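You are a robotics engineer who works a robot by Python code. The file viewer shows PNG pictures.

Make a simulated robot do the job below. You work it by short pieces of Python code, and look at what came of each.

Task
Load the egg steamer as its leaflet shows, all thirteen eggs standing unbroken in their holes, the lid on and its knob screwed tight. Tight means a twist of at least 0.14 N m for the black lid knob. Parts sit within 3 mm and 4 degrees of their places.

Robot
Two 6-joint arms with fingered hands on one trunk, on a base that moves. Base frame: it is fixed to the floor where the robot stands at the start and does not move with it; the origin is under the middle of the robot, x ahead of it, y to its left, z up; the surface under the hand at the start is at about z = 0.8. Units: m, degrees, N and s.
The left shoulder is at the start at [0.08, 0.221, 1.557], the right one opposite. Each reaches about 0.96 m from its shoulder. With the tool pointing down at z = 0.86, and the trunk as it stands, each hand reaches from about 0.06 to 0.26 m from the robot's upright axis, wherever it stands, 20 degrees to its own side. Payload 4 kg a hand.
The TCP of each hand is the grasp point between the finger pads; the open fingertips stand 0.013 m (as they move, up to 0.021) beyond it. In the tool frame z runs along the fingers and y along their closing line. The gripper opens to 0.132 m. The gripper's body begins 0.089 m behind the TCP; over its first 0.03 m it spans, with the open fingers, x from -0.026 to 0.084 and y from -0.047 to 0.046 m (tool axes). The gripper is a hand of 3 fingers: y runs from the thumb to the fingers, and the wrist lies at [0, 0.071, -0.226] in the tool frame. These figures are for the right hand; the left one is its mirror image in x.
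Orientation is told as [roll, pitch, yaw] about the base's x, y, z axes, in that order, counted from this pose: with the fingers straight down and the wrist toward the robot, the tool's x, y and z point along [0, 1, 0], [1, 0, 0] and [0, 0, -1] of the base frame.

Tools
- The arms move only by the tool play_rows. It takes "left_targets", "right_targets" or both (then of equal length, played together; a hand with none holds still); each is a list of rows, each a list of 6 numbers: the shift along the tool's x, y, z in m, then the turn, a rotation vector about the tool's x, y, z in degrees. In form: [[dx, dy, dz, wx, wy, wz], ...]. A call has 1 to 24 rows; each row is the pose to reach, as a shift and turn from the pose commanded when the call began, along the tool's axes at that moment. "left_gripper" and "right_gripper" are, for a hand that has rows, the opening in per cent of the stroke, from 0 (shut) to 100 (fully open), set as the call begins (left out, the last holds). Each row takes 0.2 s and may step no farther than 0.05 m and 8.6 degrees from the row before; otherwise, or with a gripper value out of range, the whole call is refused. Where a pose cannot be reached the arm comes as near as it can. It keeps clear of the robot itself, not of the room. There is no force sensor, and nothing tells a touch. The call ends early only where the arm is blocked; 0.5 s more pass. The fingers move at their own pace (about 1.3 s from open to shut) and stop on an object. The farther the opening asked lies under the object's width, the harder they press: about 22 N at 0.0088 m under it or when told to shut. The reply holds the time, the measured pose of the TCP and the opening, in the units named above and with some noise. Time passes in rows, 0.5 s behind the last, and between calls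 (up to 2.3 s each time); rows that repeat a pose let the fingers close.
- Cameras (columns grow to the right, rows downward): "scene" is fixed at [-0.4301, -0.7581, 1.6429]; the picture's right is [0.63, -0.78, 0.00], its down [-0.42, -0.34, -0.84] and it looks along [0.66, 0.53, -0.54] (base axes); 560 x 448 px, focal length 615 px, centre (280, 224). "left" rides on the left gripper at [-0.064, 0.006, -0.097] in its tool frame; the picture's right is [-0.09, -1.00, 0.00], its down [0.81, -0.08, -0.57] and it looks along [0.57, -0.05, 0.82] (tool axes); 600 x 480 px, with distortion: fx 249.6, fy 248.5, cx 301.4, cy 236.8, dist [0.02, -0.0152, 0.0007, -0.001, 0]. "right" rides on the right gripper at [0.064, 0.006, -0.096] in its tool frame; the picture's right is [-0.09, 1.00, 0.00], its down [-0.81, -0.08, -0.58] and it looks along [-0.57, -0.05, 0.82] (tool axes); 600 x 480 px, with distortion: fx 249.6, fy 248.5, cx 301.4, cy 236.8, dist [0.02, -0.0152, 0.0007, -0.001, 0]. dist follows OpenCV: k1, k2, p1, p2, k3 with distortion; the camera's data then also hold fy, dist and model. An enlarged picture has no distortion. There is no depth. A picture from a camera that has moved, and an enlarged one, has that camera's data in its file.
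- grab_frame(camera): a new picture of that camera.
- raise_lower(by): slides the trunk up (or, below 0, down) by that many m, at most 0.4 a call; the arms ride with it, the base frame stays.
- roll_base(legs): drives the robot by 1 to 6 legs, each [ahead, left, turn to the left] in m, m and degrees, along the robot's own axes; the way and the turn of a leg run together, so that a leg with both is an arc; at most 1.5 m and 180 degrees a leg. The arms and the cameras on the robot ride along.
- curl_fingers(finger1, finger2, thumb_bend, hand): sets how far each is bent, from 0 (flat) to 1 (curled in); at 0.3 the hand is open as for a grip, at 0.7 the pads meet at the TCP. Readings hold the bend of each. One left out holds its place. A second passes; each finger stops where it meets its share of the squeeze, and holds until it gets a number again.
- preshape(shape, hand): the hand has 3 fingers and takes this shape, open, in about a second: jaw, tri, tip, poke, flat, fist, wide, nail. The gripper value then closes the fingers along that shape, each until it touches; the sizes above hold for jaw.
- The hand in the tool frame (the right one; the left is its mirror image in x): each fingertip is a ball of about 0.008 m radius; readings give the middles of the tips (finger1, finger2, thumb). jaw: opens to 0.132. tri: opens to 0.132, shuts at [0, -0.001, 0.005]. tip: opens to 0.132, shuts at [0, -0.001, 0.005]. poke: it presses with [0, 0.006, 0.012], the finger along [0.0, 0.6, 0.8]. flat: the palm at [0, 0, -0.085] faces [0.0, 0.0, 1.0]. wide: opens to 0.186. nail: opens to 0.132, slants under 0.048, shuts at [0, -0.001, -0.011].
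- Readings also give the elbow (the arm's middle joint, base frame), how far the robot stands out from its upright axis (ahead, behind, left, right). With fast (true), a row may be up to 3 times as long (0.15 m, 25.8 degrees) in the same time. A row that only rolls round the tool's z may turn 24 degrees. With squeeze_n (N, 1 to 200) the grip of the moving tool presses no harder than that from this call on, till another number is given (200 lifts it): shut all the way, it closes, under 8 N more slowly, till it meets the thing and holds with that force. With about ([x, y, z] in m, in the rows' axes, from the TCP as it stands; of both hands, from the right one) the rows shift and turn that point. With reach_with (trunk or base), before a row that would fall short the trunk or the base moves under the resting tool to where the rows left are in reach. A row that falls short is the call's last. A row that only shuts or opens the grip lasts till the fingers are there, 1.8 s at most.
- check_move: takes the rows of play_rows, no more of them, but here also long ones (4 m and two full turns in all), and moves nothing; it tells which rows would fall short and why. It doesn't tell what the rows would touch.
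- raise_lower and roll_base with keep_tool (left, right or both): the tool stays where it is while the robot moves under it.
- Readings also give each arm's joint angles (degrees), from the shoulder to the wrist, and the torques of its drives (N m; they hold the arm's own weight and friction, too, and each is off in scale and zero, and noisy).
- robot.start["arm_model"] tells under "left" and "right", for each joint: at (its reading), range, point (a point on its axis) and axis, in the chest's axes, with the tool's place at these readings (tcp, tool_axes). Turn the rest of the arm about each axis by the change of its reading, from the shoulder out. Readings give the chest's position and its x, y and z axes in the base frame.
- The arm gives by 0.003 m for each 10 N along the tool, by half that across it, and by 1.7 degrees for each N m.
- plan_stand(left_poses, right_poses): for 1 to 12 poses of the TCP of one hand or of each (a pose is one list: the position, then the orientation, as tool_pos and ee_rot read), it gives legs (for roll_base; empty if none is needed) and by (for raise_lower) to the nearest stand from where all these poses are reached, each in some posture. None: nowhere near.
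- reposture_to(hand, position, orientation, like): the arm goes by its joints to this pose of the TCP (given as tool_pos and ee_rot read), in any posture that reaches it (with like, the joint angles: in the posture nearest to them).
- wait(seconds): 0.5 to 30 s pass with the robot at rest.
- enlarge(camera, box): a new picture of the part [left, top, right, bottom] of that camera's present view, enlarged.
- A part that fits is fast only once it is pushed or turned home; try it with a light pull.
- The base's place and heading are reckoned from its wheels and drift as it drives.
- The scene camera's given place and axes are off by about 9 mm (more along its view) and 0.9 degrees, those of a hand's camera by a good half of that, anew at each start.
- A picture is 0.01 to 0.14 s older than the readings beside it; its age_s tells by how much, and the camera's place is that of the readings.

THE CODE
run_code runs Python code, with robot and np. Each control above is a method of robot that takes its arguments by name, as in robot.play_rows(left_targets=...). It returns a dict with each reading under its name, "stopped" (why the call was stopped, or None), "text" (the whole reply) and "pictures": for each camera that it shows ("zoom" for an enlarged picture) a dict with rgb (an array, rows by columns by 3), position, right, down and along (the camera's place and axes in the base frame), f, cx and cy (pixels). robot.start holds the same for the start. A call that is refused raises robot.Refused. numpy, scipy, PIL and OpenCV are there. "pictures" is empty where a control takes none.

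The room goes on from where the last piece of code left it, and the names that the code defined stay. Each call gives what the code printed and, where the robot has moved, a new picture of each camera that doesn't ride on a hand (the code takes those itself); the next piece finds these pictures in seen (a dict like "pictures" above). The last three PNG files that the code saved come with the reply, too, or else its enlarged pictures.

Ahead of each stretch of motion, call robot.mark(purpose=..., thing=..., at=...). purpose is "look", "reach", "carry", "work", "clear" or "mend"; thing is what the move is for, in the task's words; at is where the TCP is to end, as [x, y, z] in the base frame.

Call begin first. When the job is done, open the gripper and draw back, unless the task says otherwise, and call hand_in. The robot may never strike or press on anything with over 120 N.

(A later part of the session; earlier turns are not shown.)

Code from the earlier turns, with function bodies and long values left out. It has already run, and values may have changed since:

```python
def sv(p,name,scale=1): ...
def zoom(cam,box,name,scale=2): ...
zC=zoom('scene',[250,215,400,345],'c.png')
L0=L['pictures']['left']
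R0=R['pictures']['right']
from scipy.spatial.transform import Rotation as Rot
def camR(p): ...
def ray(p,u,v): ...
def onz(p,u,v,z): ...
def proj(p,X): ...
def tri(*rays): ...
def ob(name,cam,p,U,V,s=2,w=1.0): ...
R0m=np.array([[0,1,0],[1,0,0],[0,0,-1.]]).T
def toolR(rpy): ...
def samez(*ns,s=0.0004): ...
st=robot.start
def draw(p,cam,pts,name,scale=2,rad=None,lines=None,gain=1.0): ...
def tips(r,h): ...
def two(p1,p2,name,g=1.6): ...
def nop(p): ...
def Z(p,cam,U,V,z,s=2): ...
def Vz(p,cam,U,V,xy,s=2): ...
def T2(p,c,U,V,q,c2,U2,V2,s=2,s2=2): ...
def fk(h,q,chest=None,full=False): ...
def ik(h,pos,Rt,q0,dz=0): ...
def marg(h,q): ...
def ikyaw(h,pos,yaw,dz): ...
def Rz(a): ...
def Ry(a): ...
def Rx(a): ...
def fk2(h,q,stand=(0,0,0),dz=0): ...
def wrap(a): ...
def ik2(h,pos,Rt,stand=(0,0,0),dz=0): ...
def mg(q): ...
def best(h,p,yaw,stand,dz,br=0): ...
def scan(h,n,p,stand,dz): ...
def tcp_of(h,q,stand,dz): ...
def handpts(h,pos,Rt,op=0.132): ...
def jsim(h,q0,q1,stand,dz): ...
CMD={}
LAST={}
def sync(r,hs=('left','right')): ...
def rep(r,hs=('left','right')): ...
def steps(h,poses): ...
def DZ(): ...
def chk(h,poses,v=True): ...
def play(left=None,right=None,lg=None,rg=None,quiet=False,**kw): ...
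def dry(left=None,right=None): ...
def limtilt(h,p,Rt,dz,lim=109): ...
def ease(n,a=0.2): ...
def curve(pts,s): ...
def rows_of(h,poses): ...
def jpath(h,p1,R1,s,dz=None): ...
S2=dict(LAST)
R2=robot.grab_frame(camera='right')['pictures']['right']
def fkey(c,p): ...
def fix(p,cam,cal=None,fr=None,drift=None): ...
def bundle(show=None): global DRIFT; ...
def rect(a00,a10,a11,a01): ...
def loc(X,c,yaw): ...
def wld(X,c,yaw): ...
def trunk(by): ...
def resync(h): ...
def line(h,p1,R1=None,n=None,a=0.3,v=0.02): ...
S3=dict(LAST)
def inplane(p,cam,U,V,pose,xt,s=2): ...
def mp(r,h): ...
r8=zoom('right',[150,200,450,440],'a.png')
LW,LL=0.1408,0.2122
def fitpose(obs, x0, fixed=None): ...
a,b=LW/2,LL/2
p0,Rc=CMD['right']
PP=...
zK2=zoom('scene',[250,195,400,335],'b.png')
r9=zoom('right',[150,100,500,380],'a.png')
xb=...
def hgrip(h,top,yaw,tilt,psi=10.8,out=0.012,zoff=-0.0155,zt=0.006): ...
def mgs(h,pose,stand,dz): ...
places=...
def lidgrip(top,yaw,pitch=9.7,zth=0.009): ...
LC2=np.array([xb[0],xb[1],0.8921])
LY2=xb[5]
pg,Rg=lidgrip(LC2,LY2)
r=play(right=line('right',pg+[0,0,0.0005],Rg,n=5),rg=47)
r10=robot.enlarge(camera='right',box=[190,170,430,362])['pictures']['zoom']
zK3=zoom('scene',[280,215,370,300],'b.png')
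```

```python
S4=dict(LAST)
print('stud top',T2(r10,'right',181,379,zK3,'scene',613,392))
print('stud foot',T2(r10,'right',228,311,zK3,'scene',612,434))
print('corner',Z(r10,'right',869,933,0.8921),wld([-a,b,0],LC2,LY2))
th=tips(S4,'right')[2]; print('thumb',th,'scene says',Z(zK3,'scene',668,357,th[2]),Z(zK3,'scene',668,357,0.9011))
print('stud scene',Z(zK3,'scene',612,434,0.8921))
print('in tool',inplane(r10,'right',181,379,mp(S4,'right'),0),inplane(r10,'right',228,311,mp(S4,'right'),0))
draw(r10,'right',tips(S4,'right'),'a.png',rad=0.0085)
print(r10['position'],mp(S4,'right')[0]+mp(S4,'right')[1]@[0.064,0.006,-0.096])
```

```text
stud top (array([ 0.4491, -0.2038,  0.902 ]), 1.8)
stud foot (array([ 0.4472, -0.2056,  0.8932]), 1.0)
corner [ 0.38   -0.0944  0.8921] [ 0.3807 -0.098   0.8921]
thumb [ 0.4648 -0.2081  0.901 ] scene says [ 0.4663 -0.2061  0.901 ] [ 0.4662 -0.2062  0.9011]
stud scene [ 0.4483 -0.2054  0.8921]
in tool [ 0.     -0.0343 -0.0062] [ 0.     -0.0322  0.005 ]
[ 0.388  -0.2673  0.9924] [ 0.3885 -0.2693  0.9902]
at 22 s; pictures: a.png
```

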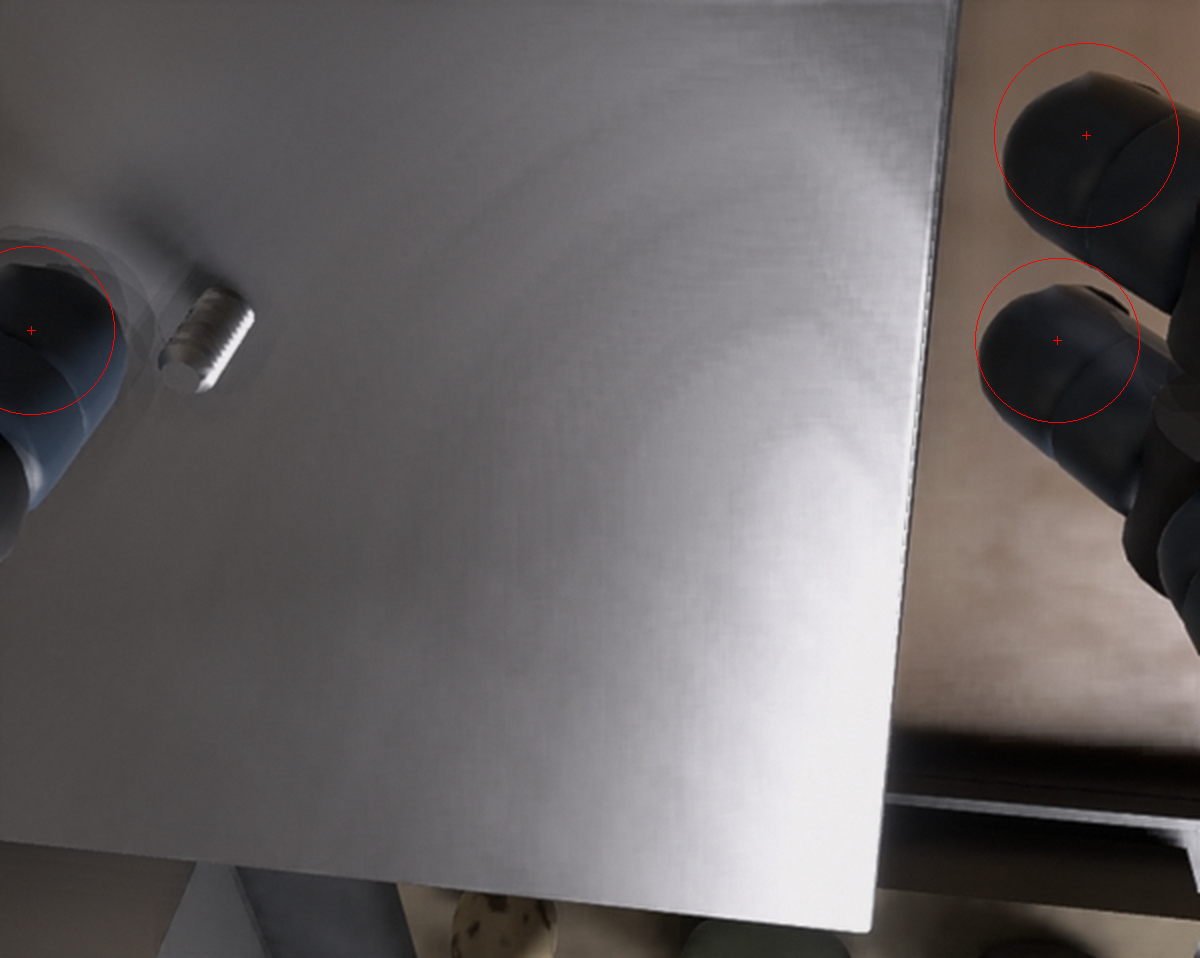

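```python
MNT={}
for h,pic in (('left',L0),('right',R0)):
    p,Rm=mp(st,h); MNT[h]=(Rm.T@(pic['position']-p),Rm.T@camR(pic))
print(MNT)
def pose_from(pic,h):
    U,_,Vt=np.linalg.svd(camR(pic)@MNT[h][1].T); Rm=U@Vt; return np.array(pic['position'])-Rm@MNT[h][0],Rm
def rpy(Rm): return Rot.from_matrix(Rm@R0m.T).as_euler('xyz',degrees=True)
def now(h):
    pic=robot.grab_frame(camera=h)['pictures'][h]; return pose_from(pic,h)+(pic,)
for pic,S_ in ((R2,S2),(r8,S3),(r10,S4)): print(pose_from(pic,'right')[0],rpy(pose_from(pic,'right')[1]),S_['right_tool_pos'],S_['right_ee_rot'])
p,Rm=CMD['right']; p=p+[0.0003,0.0012,-0.0013]
r=play(right=[(p,Rm)]*4,rg=33,squeeze_n=22); print(r['right_fingertips'],r['right_joint torques'])
r11=zoom('right',[190,170,430,362],'a.png'); zK3=zoom('scene',[280,215,370,300],'b.png')
print(pose_from(r11,'right')[0])
```

```text
{'left': (array([-0.0634,  0.0062, -0.0968]), array([[-0.0933,  0.8139,  0.5734],
       [-0.9956, -0.0756, -0.0547],
       [-0.0012, -0.576 ,  0.8174]])), 'right': (array([ 0.0634,  0.0055, -0.0965]), array([[-0.0922, -0.8149, -0.5722],
       [ 0.9957, -0.0759, -0.0523],
       [-0.0008, -0.5746,  0.8184]]))}
[ 0.4267 -0.2024  1.0611] [ -0.2446   0.1298 178.1201] [0.4271, -0.2028, 1.0617] [-0.1, 0.2, 178.2]
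[ 0.4258 -0.2057  0.9144] [  0.2376   0.1168 177.5599] [0.426, -0.206, 0.9142] [0.0, 0.1, 177.6]
[ 0.4117 -0.2048  0.8981] [  0.0761   9.6195 178.0955] [0.4125, -0.2063, 0.8964] [0.1, 9.5, 178.0]
right [ 0.4123 -0.2049  0.8975] [0.2, 9.9, 178.2] w 0.0692 err mm [-0.4 -0.7  0.1] deg [-0.2 -0.2  0.4] q [23.9, -21.0, 0.0, 123.2, 20.2, -56.0, 153.7]
t 22.5 chest [0.0023, 0.1196, 1.4365]
[[0.012, 0.0439, 0.0054], [-0.0122, 0.0438, 0.0053], [0.0002, -0.0433, 0.004]] [-0.76, 2.21, 0.14, 5.54, 0.08, 0.12, 0.04]
[ 0.4133 -0.2041  0.8973]
at 23 s; pictures: scene, a.png, b.png
```

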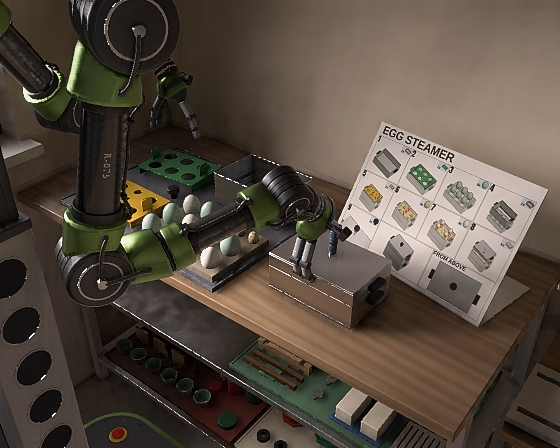

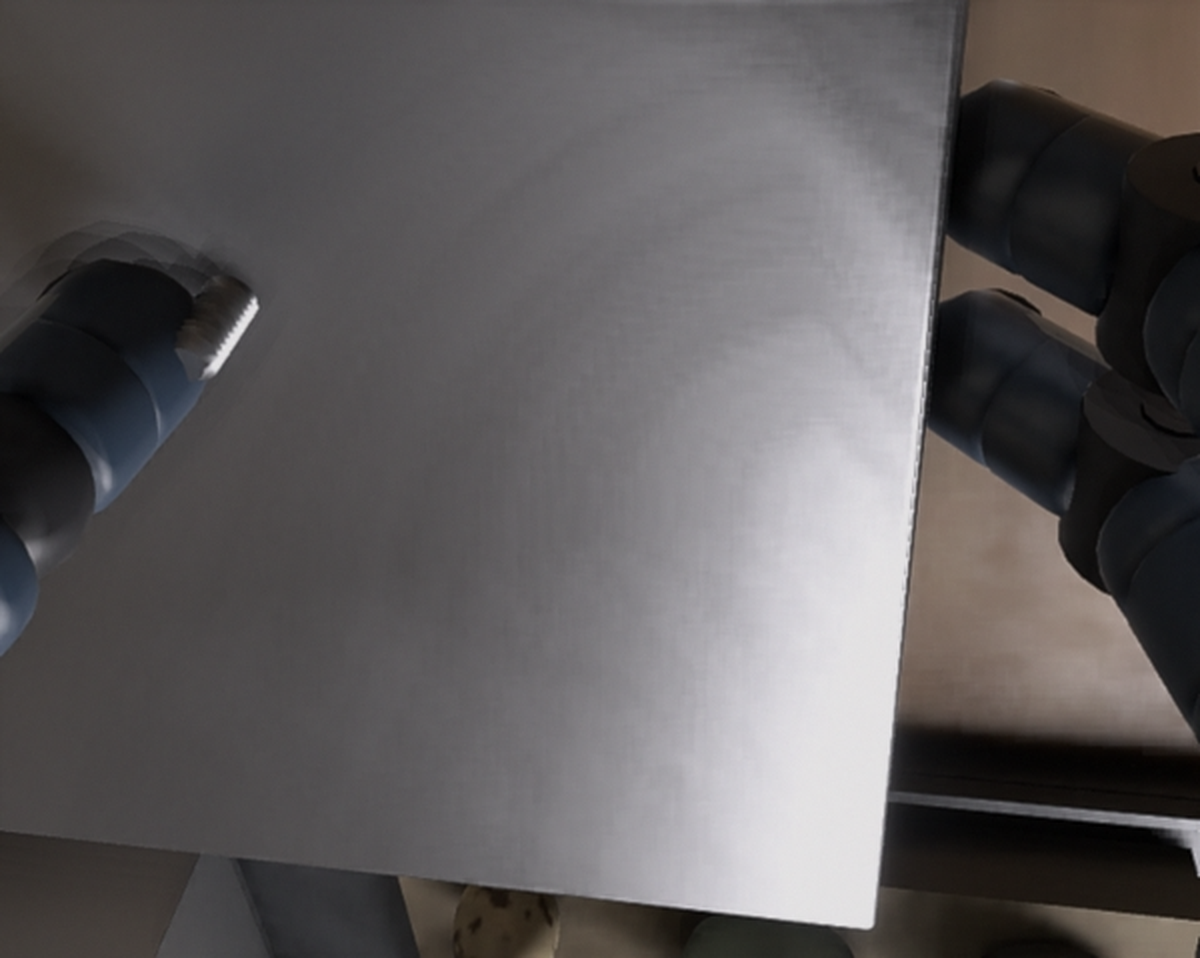

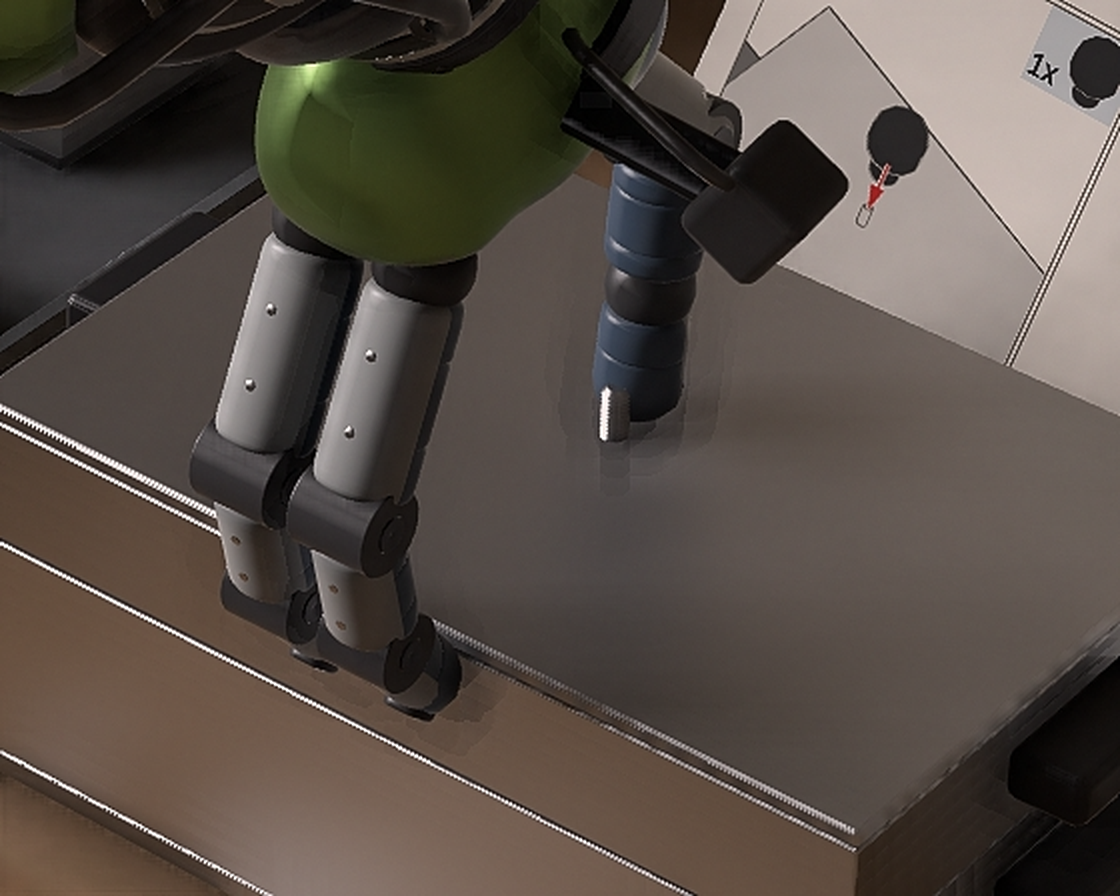

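```python
p,Rm=CMD['right']; tg=p+[-0.0215,0.0008,0.001]
robot.mark(purpose='mend',thing='steamer base',at=tg.tolist())
r=play(right=[(p,Rm)]+line('right',tg,n=5),rg=31); print(r['right_fingertips'],r['right_joint torques'])
r12=zoom('right',[190,170,430,362],'a.png'); zK4=zoom('scene',[250,195,400,335],'b.png')
print(pose_from(r12,'right')[0])
```

```text
right [ 0.3963 -0.2043  0.8969] [0.2, 9.7, 178.2] w 0.0678 err mm [ 5.1 -0.9 -1.5] deg [-0.2  0.   0.4] q [25.4, -23.4, 0.0, 124.9, 21.5, -56.1, 151.8]
t 24.1 chest [0.003, 0.1189, 1.438]
[[0.0121, 0.0421, 0.0048], [-0.0118, 0.0414, 0.0056], [0.0001, -0.0431, 0.0031]] [0.71, 0.02, 0.17, 7.17, -0.41, -0.24, -0.08]
[ 0.397  -0.2042  0.8979]
at 24 s; pictures: scene, a.png, b.png
```

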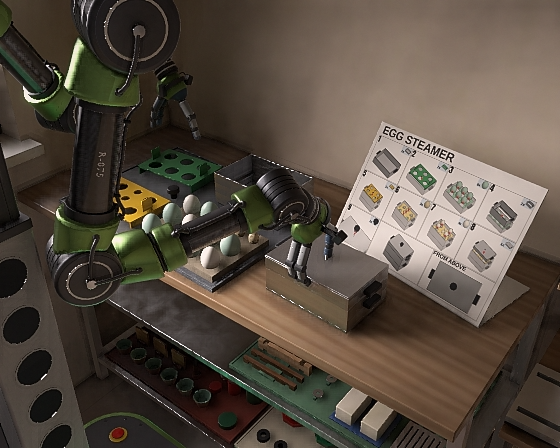

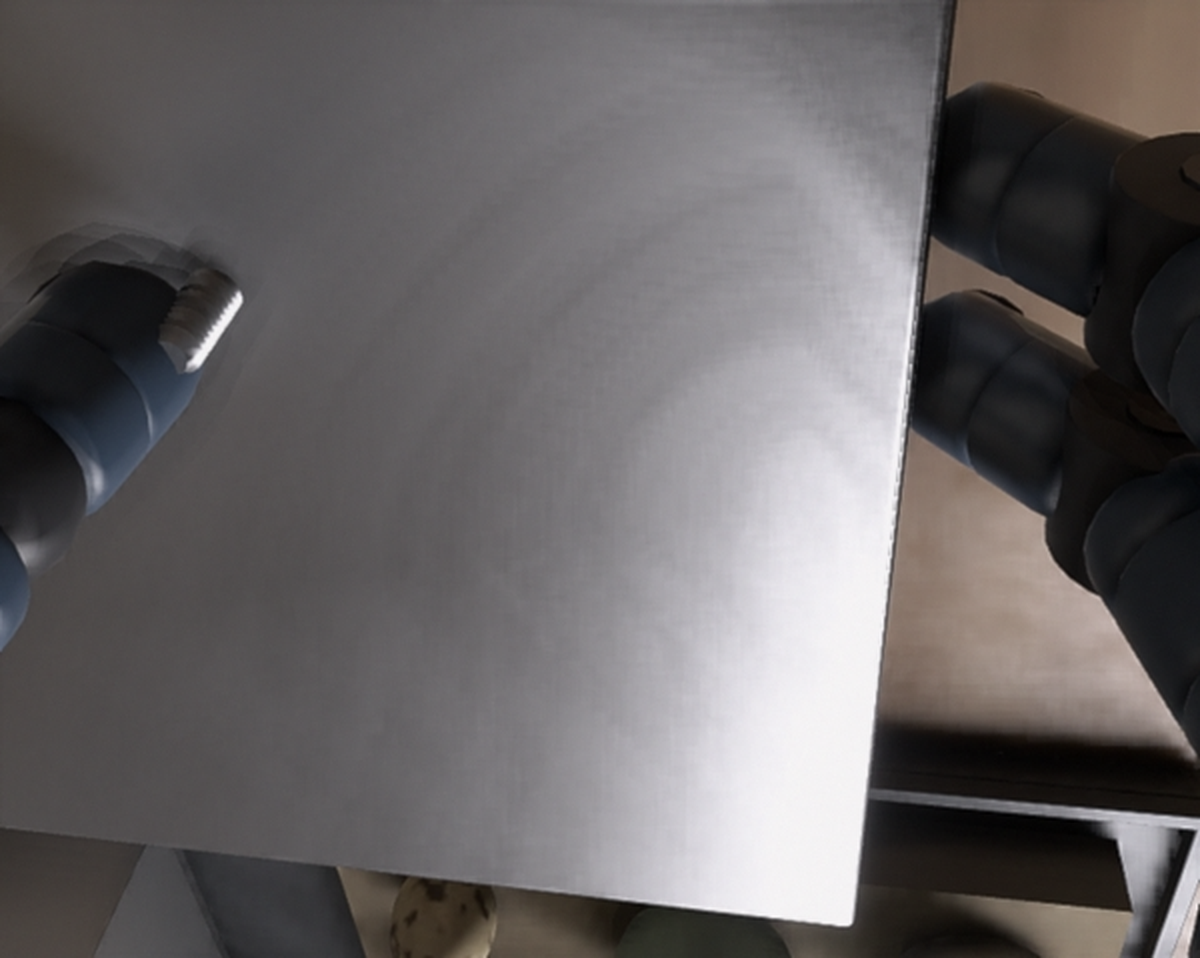

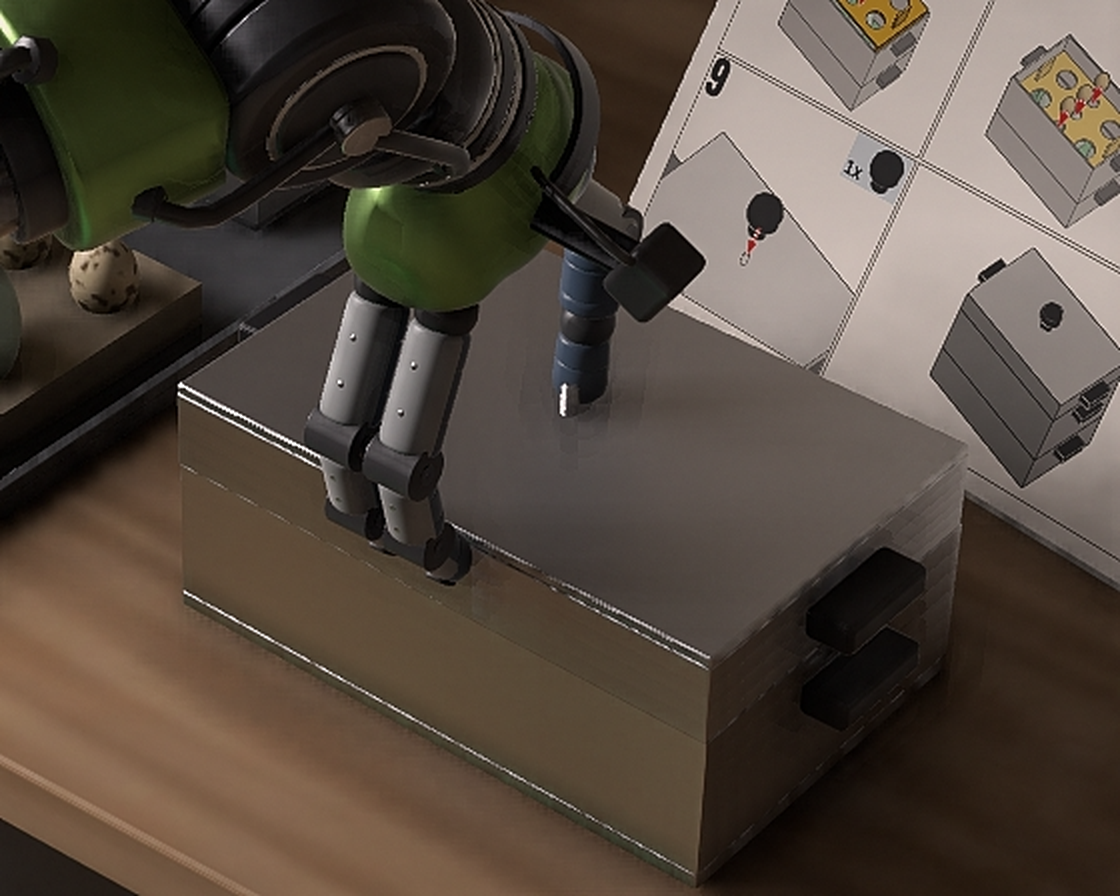

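```python
x1=fitpose([(zK4,'scene',182,604,[-a,b,-0.0595]),(zK4,'scene',699,886,[-a,-b,-0.0595]),(zK4,'scene',704,741,[-a,-b,0]),(zK4,'scene',181,464,[-a,b,0]),(zK4,'scene',961,520,[a,-b,0])],[0.44,-0.205,0.86,0,0,-2],{2:(0.8597,0.0001),3:(0,0.02),4:(0,0.02)})
x0=fitpose([(zC,'scene',136,527,[-a,b,-0.0595]),(zC,'scene',695,828,[-a,-b,-0.0595]),(zC,'scene',706,671,[-a,-b,0]),(zC,'scene',133,375,[-a,b,0]),(zC,'scene',977,434,[a,-b,0])],[0.44,-0.205,0.86,0,0,-2],{2:(0.8597,0.0001),3:(0,0.02),4:(0,0.02)})
print(x1-x0)
print('thumb',Z(zK4,'scene',580,376,0.9011),'stud',Z(zK4,'scene',569,412,0.8921))
```

```text
pose [ 0.4343 -0.2065  0.8597 -0.0004 -0.0014 -2.4767] res mm [0.6 0.9 1.1 0.2 1. ]
pose [ 0.4267 -0.2059  0.8597  0.0004  0.0014 -1.9335] res mm [0.4 0.4 0.2 0.5 0.9]
[ 0.0076 -0.0006  0.     -0.0008 -0.0028 -0.5432]
thumb [ 0.4425 -0.2043  0.9011] stud [ 0.4344 -0.2059  0.8921]
at 24 s; pictures: none, as the robot has not moved
```

```python
p,Rm=CMD['right']; p1=p+[-0.0072,0.0003,0.0005]; p2=p1+[0.0055,0,0.0005]; p3=p2+[0.0005,0,0.005]
PP=line('right',p1,n=3)+[(p1,Rm),((p1+p2)/2,Rm),(p2,Rm),((p2+p3)/2,Rm),(p3,Rm),(p3,Rm)]
r=play(right=PP); print(r['right_fingertips'],r['right_joint torques'])
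r13=zoom('right',[190,170,430,362],'a.png'); zK5=zoom('scene',[250,195,400,335],'b.png')
print(pose_from(r13,'right')[0])
```

```text
right [ 0.3963 -0.2041  0.8978] [0.3, 9.7, 178.2] w 0.0677 err mm [ 6.3 -1.  -6.6] deg [-0.3  0.   0.4] q [25.5, -23.5, 0.0, 125.0, 21.6, -56.1, 151.7]
t 24.6 chest [0.0028, 0.1188, 1.438]
[[0.0121, 0.0421, 0.0048], [-0.0118, 0.0414, 0.0056], [0.0001, -0.0431, 0.0031]] [1.1, 0.17, 0.16, 6.69, -0.45, -0.29, -0.03]
[ 0.3964 -0.2044  0.8982]
at 25 s; pictures: scene, a.png, b.png
```

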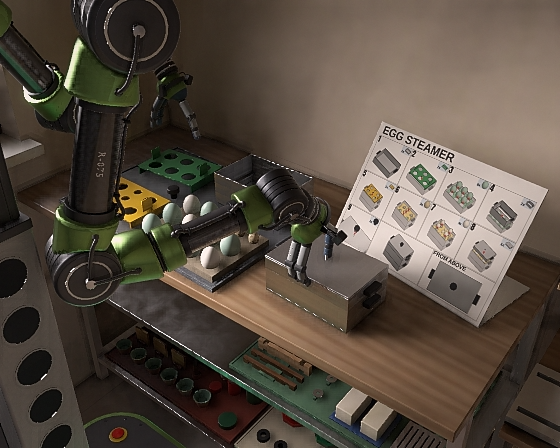

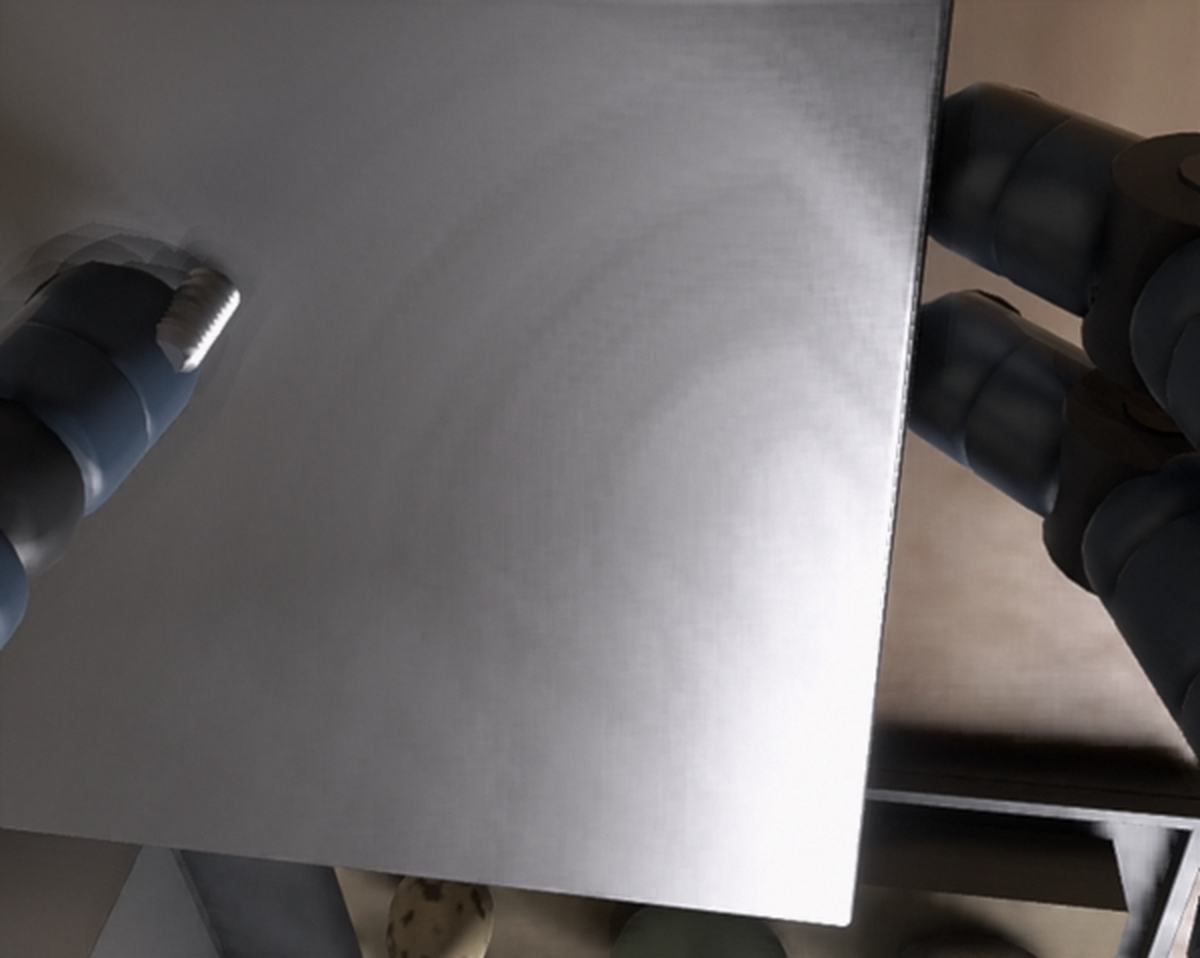

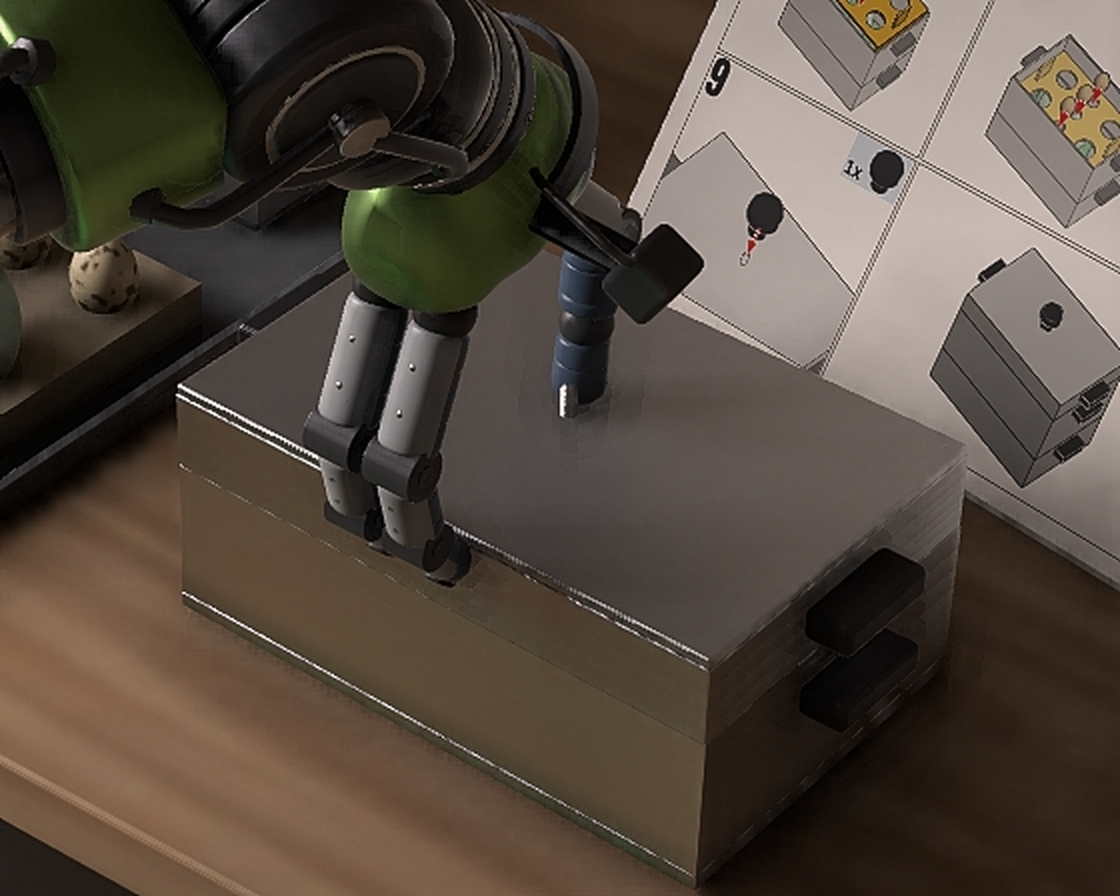

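```python
print(r['text'])
```

```text
clock: 24.6
left_tool_pos: [0.6115, 0.4152, 0.9513]
left_ee_rot: [0.0, 0.0, 93.7]
left_width: 0.1318
left_shape: jaw
left_bend: [0.3, 0.3, 0.3]
left_fingertips: [[-0.0118, 0.074, 0.0051], [0.0111, 0.0745, 0.0054], [-0.0005, -0.0749, 0.0044]]
left_joint angles: [15.6, 27.1, 0.0, 78.9, 42.0, -109.6, 91.4]
left_joint torques: [-0.54, 17.8, 0.76, 8.28, 0.77, 0.13, -0.11]
left_elbow: [0.2781, 0.3927, 1.1194]
right_tool_pos: [0.3963, -0.2041, 0.8978]
right_ee_rot: [0.3, 9.7, 178.2]
right_width: 0.0677
right_shape: wide
right_bend: [0.49, 0.5, 0.48]
right_fingertips: [[0.0121, 0.0421, 0.0048], [-0.0118, 0.0414, 0.0056], [0.0001, -0.0431, 0.0031]]
right_joint angles: [25.5, -23.5, 0.0, 125.0, 21.6, -56.1, 151.7]
right_joint torques: [1.1, 0.17, 0.16, 6.69, -0.45, -0.29, -0.03]
right_elbow: [-0.0235, -0.0538, 1.0796]
right hand out of reach, approached as far as the arm can: row 2 (row 2: the arm would meet the robot's body; short by 0.005 m and 0.0 degrees)
right joints allow a turn about the tool's z of: [0.0, -90.0]
trunk travel left (down, up): [-0.689, 0.151]
robot x, y, heading: [0.0001, 0.116, -0.1]
stands out: [0.7, 0.29, 0.426, 0.411]
chest position: [0.0028, 0.1188, 1.438]
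chest axes: [[1.0, -0.0001, -0.0026], [0.0001, 1.0, -0.0004], [0.0026, 0.0004, 1.0]]
at 25 s; pictures: none, as the robot has not moved
```

```python
def play(left=None,right=None,lg=None,rg=None,quiet=False,check=True,**kw):
    n=max(len(left or []),len(right or [])); a={}
    if left: left=list(left)+[left[-1]]*(n-len(left)); a['left_targets']=rows_of('left',left)
    if right: right=list(right)+[right[-1]]*(n-len(right)); a['right_targets']=rows_of('right',right)
    if check:
        c=robot.check_move(**a)['text']
        if 'every row is in reach' not in c: raise RuntimeError(c)
    if lg is not None: a['left_gripper']=float(lg)
    if rg is not None: a['right_gripper']=float(rg)
    r=robot.play_rows(**a,**kw)
    if left: CMD['left']=left[-1]
    if right: CMD['right']=right[-1]
    hs=[h for h,x in (('left',left),('right',right)) if x]
    bad=r['stopped'] or 'out of reach' in r['text'] or 'blocked' in r['text']
    if quiet and not bad: LAST.clear(); LAST.update({k:v for k,v in r.items() if k!='pictures'})
    else: rep(r,hs)
    if bad: print(r['text']); sync(r,hs); raise RuntimeError('call fell short')
    return r
def settle(h):
    p,Rm,pic=now(h); CMD[h]=(p,Rm); return pic
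settle('right'); p,Rm=CMD['right']
robot.mark(purpose='carry',thing='lid',at=[0.35,-0.458,0.845])
r=play(right=line('right',p+[0.0015,0,0.006],n=3)+[(p+[0.0015,0,0.006],Rm)]); print(r['right_fingertips'],r['right_joint torques'])
r13=zoom('right',[190,170,430,362],'a.png'); zK5=zoom('scene',[250,195,400,335],'b.png')
print(pose_from(r13,'right')[0])
```

```text
right [ 0.396  -0.2031  0.9012] [0.0, 9.4, 178.2] w 0.0677 err mm [-1.9  1.3 -3. ] deg [0.2 0.3 0.1] q [25.4, -23.4, 0.0, 125.6, 21.3, -56.8, 152.1]
t 25.6 chest [0.0025, 0.1185, 1.4379]
[[0.0121, 0.0421, 0.0048], [-0.0118, 0.0414, 0.0056], [0.0001, -0.0431, 0.0031]] [0.6, 3.41, 0.11, 9.64, 0.17, 0.53, 0.0]
[ 0.3949 -0.2038  0.9005]
at 26 s; pictures: scene, a.png, b.png
```

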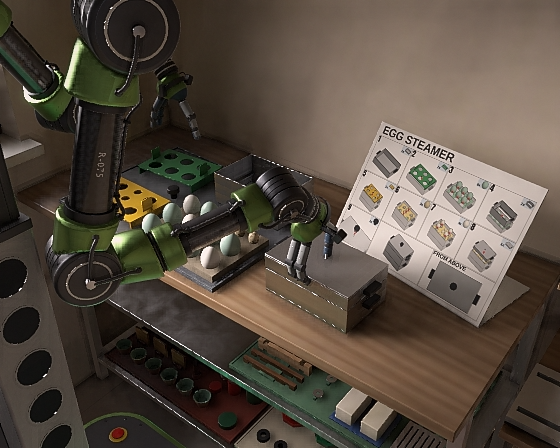

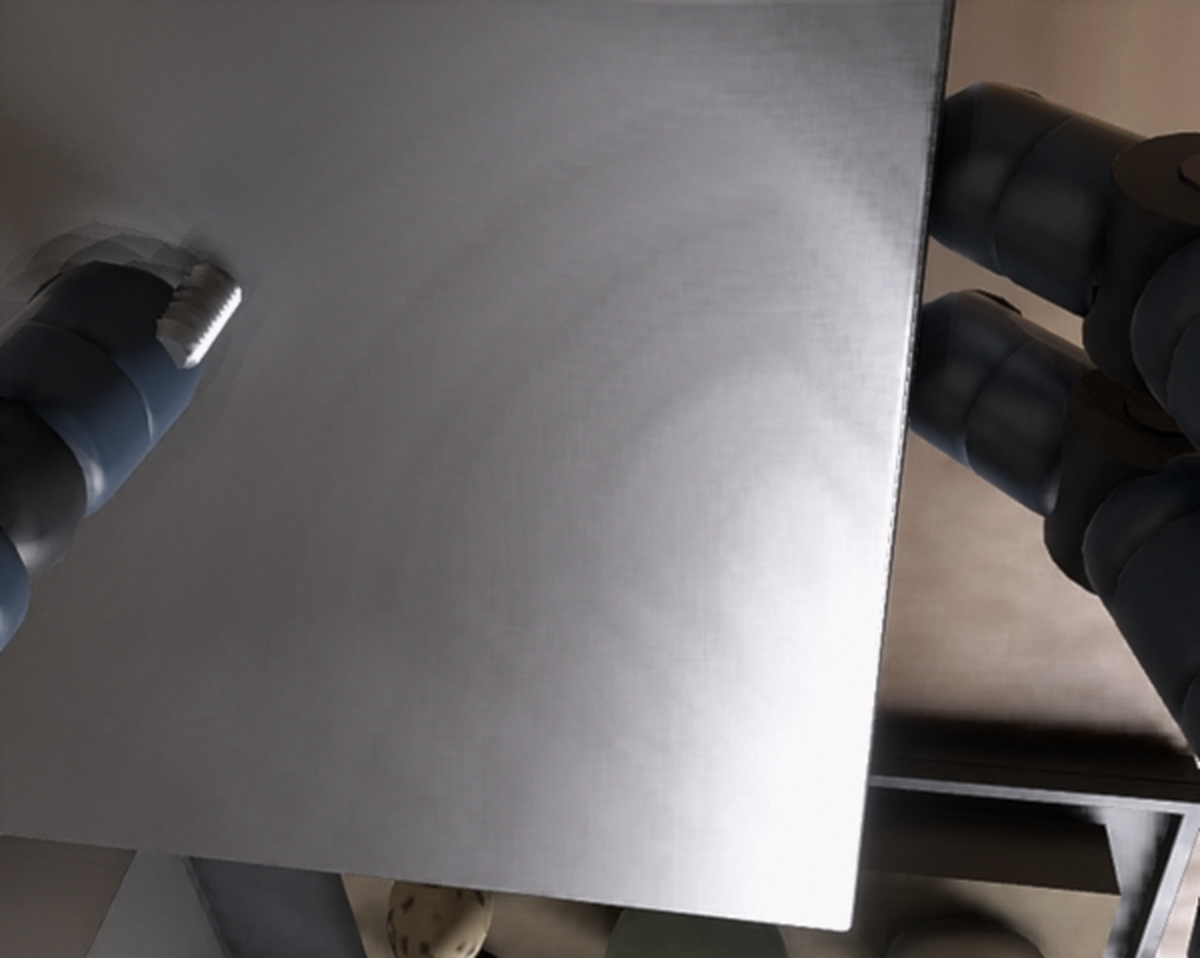

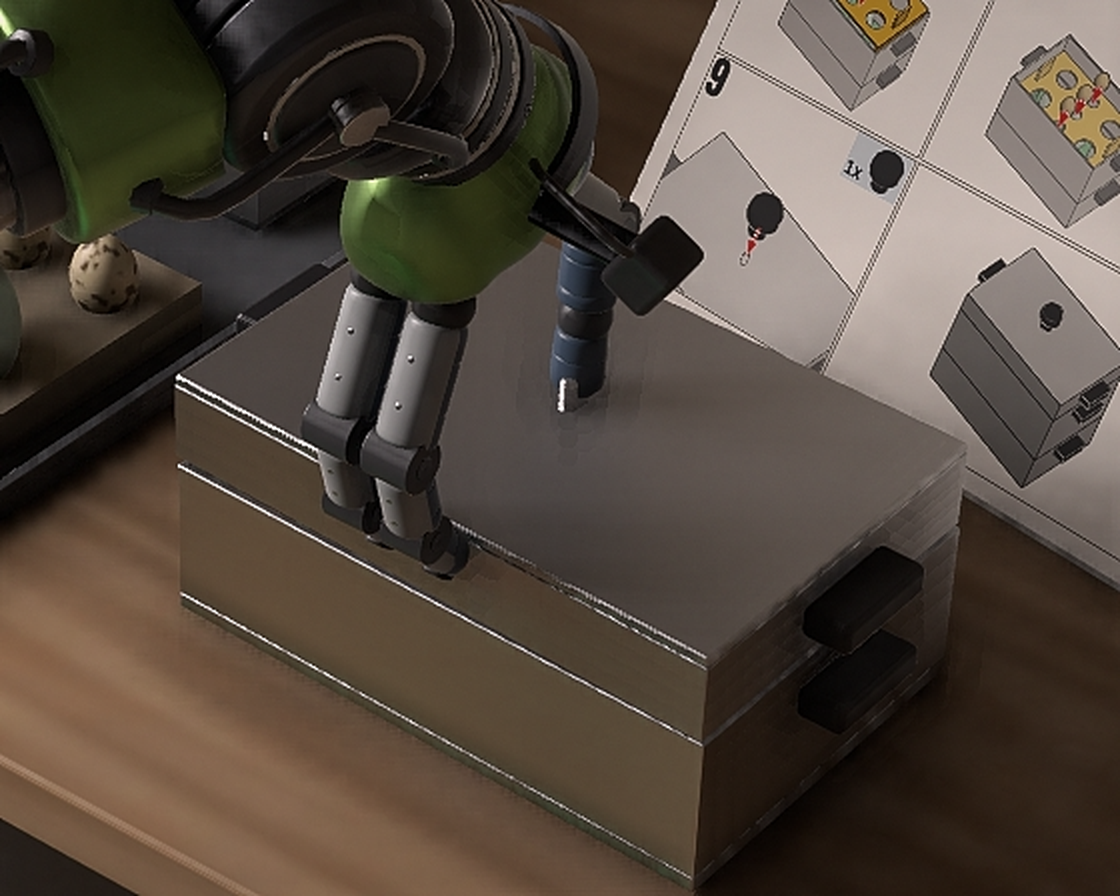

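```python
p,Rm=CMD['right']
r=play(right=line('right',p+[0.001,0,0.005],n=3)+[(p+[0.001,0,0.005],Rm)]); print(r['right_fingertips'],r['right_joint torques'])
r14=zoom('right',[190,170,430,362],'a.png'); zK6=zoom('scene',[250,195,400,335],'b.png')
print(pose_from(r14,'right')[0])
```

```text
right [ 0.396  -0.2047  0.9082] [-0.1, 9.3, 178.1] w 0.0677 err mm [-2.9 -0.3 -1. ] deg [0.3 0.4 0. ] q [25.2, -23.0, 0.0, 126.3, 20.8, -58.0, 153.0]
t 26.5 chest [0.003, 0.1186, 1.4371]
[[0.0121, 0.0421, 0.0048], [-0.0118, 0.0414, 0.0056], [0.0001, -0.0431, 0.0031]] [-0.15, 3.94, 0.26, 9.28, 0.23, 0.91, -0.09]
[ 0.3962 -0.2044  0.907 ]
at 27 s; pictures: scene, a.png, b.png
```

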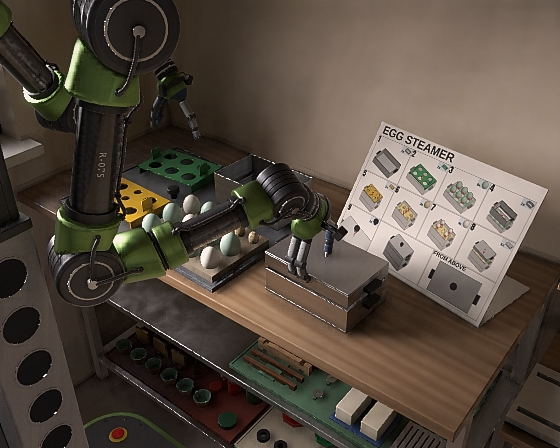

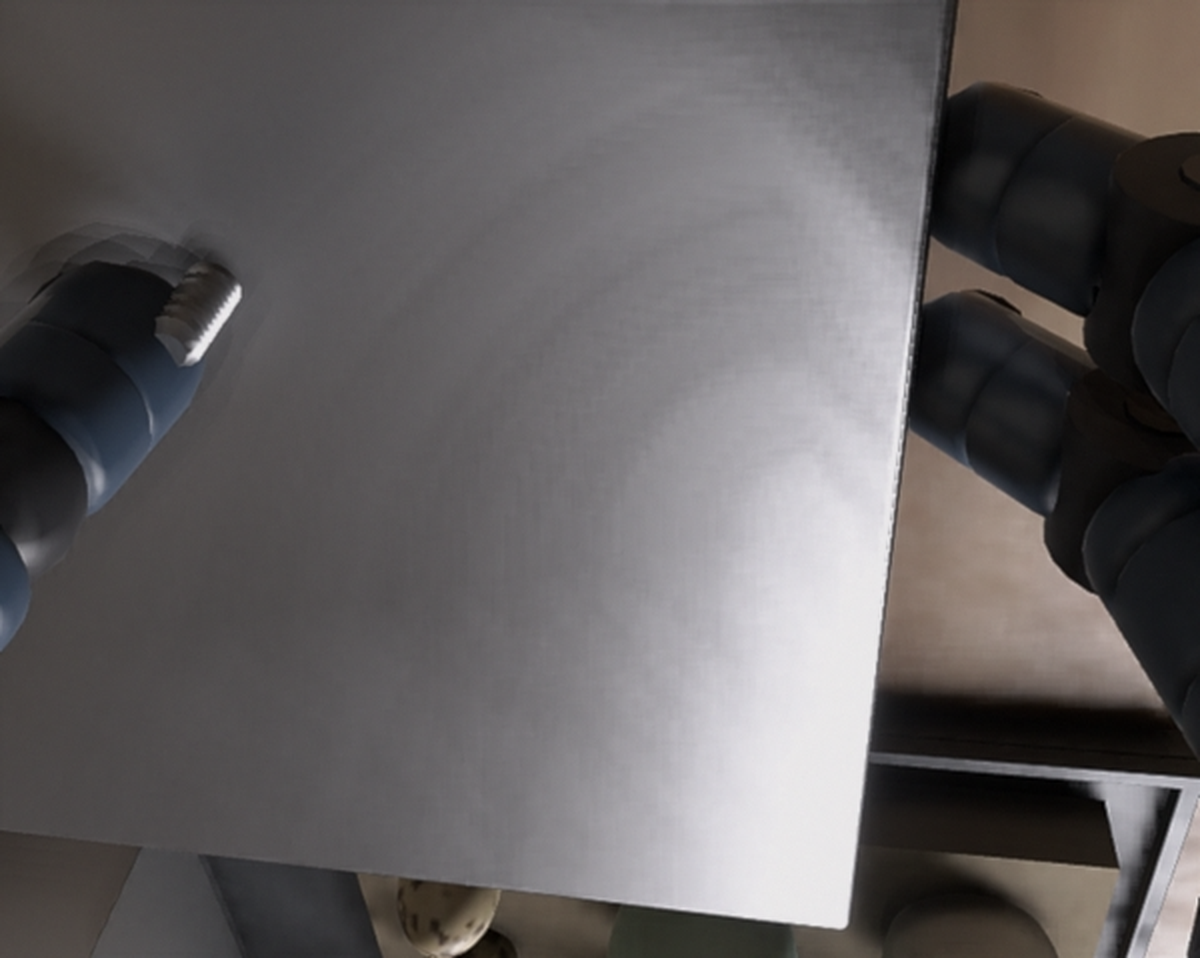

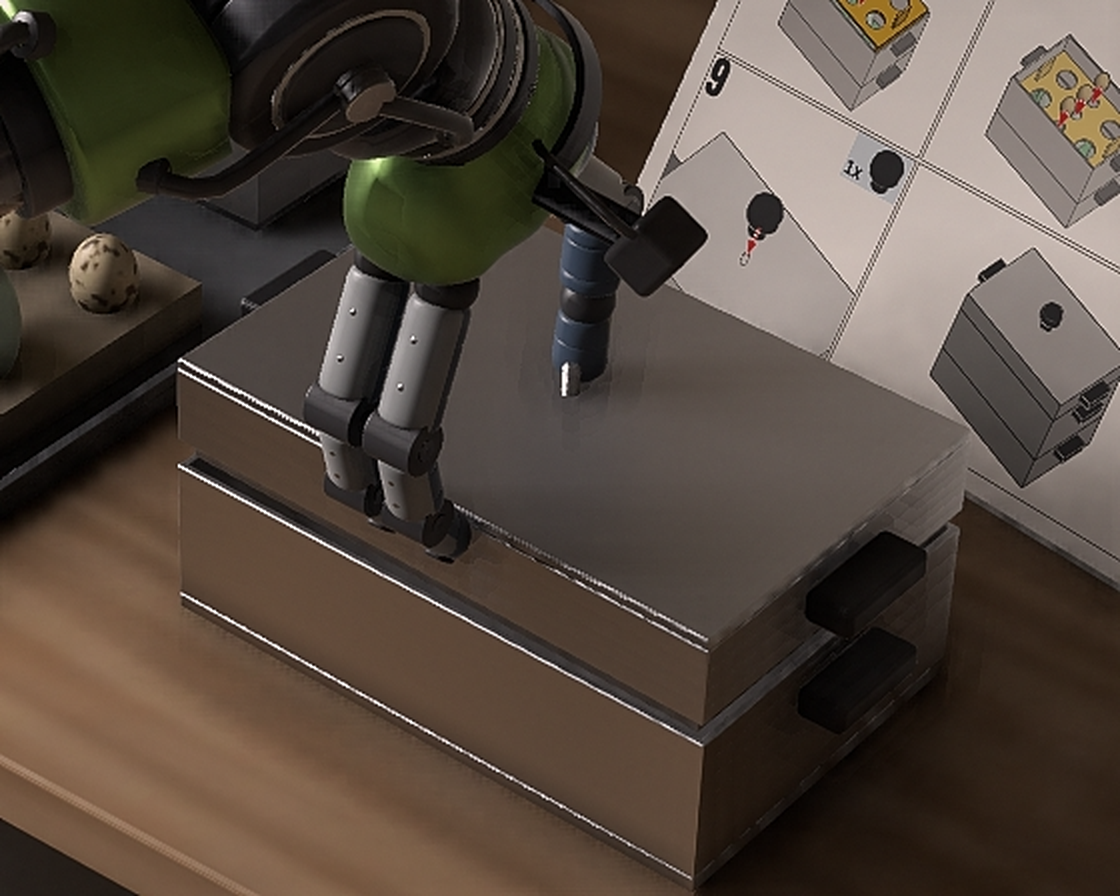

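```python
settle('right'); p,Rm=CMD['right']
Rend=Rz(2.0)@Rm
end=np.array([0.352,-0.459,0.846])
pts=[p,p+[0.006,-0.004,0.018],[0.405,-0.30,0.928],[0.37,-0.43,0.925],[0.354,-0.458,0.90],end]
n=20; s=ease(n,0.3); X=curve(pts,s)
PP=[(x,Rz(1.5*u)@Rm) for x,u in zip(X,s)]
PP+= [PP[-1]]
chk('right',PP); print(X[::2])
robot.mark(purpose='carry',thing='lid',at=end.tolist())
r=play(right=PP); print(r['right_fingertips'],r['right_joint torques'])
r15=zoom('right',[190,170,430,362],'a.png'); zK7=zoom('scene',[330,270,490,410],'b.png')
print(pose_from(r15,'right')[0])
```

```text
right n 21 step [0.025 0.107] margins [18, 18, 17, 19, 20, 22, 24, 26, 28, 31, 33, 35, 34, 33, 34, 36, 38, 39, 40, 40, 40]
[[ 0.3968 -0.2045  0.9089]
 [ 0.4018 -0.2076  0.9241]
 [ 0.4042 -0.2397  0.9272]
 [ 0.405  -0.2868  0.928 ]
 [ 0.4013 -0.3357  0.9278]
 [ 0.3882 -0.383   0.927 ]
 [ 0.3705 -0.4288  0.9251]
 [ 0.3537 -0.4581  0.8971]
 [ 0.3522 -0.4589  0.8644]
 [ 0.352  -0.459   0.848 ]]
right [ 0.3521 -0.4585  0.8451] [-0.1, 9.8, 179.2] w 0.0575 err mm [ 0.1  0.5 -0.9] deg [ 0.1 -0.4 -0.4] q [65.5, 1.3, 0.0, 94.0, 45.8, -74.6, 111.0]
t 30.9 chest [0.0036, 0.1177, 1.4375]
[[0.012, 0.0373, 0.005], [-0.0122, 0.0374, 0.0049], [0.0005, -0.0385, 0.0038]] [0.77, 10.45, 0.2, 7.1, 0.64, 0.36, -0.06]
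[ 0.3513 -0.4598  0.8451]
at 31 s; pictures: scene, a.png, b.png
```

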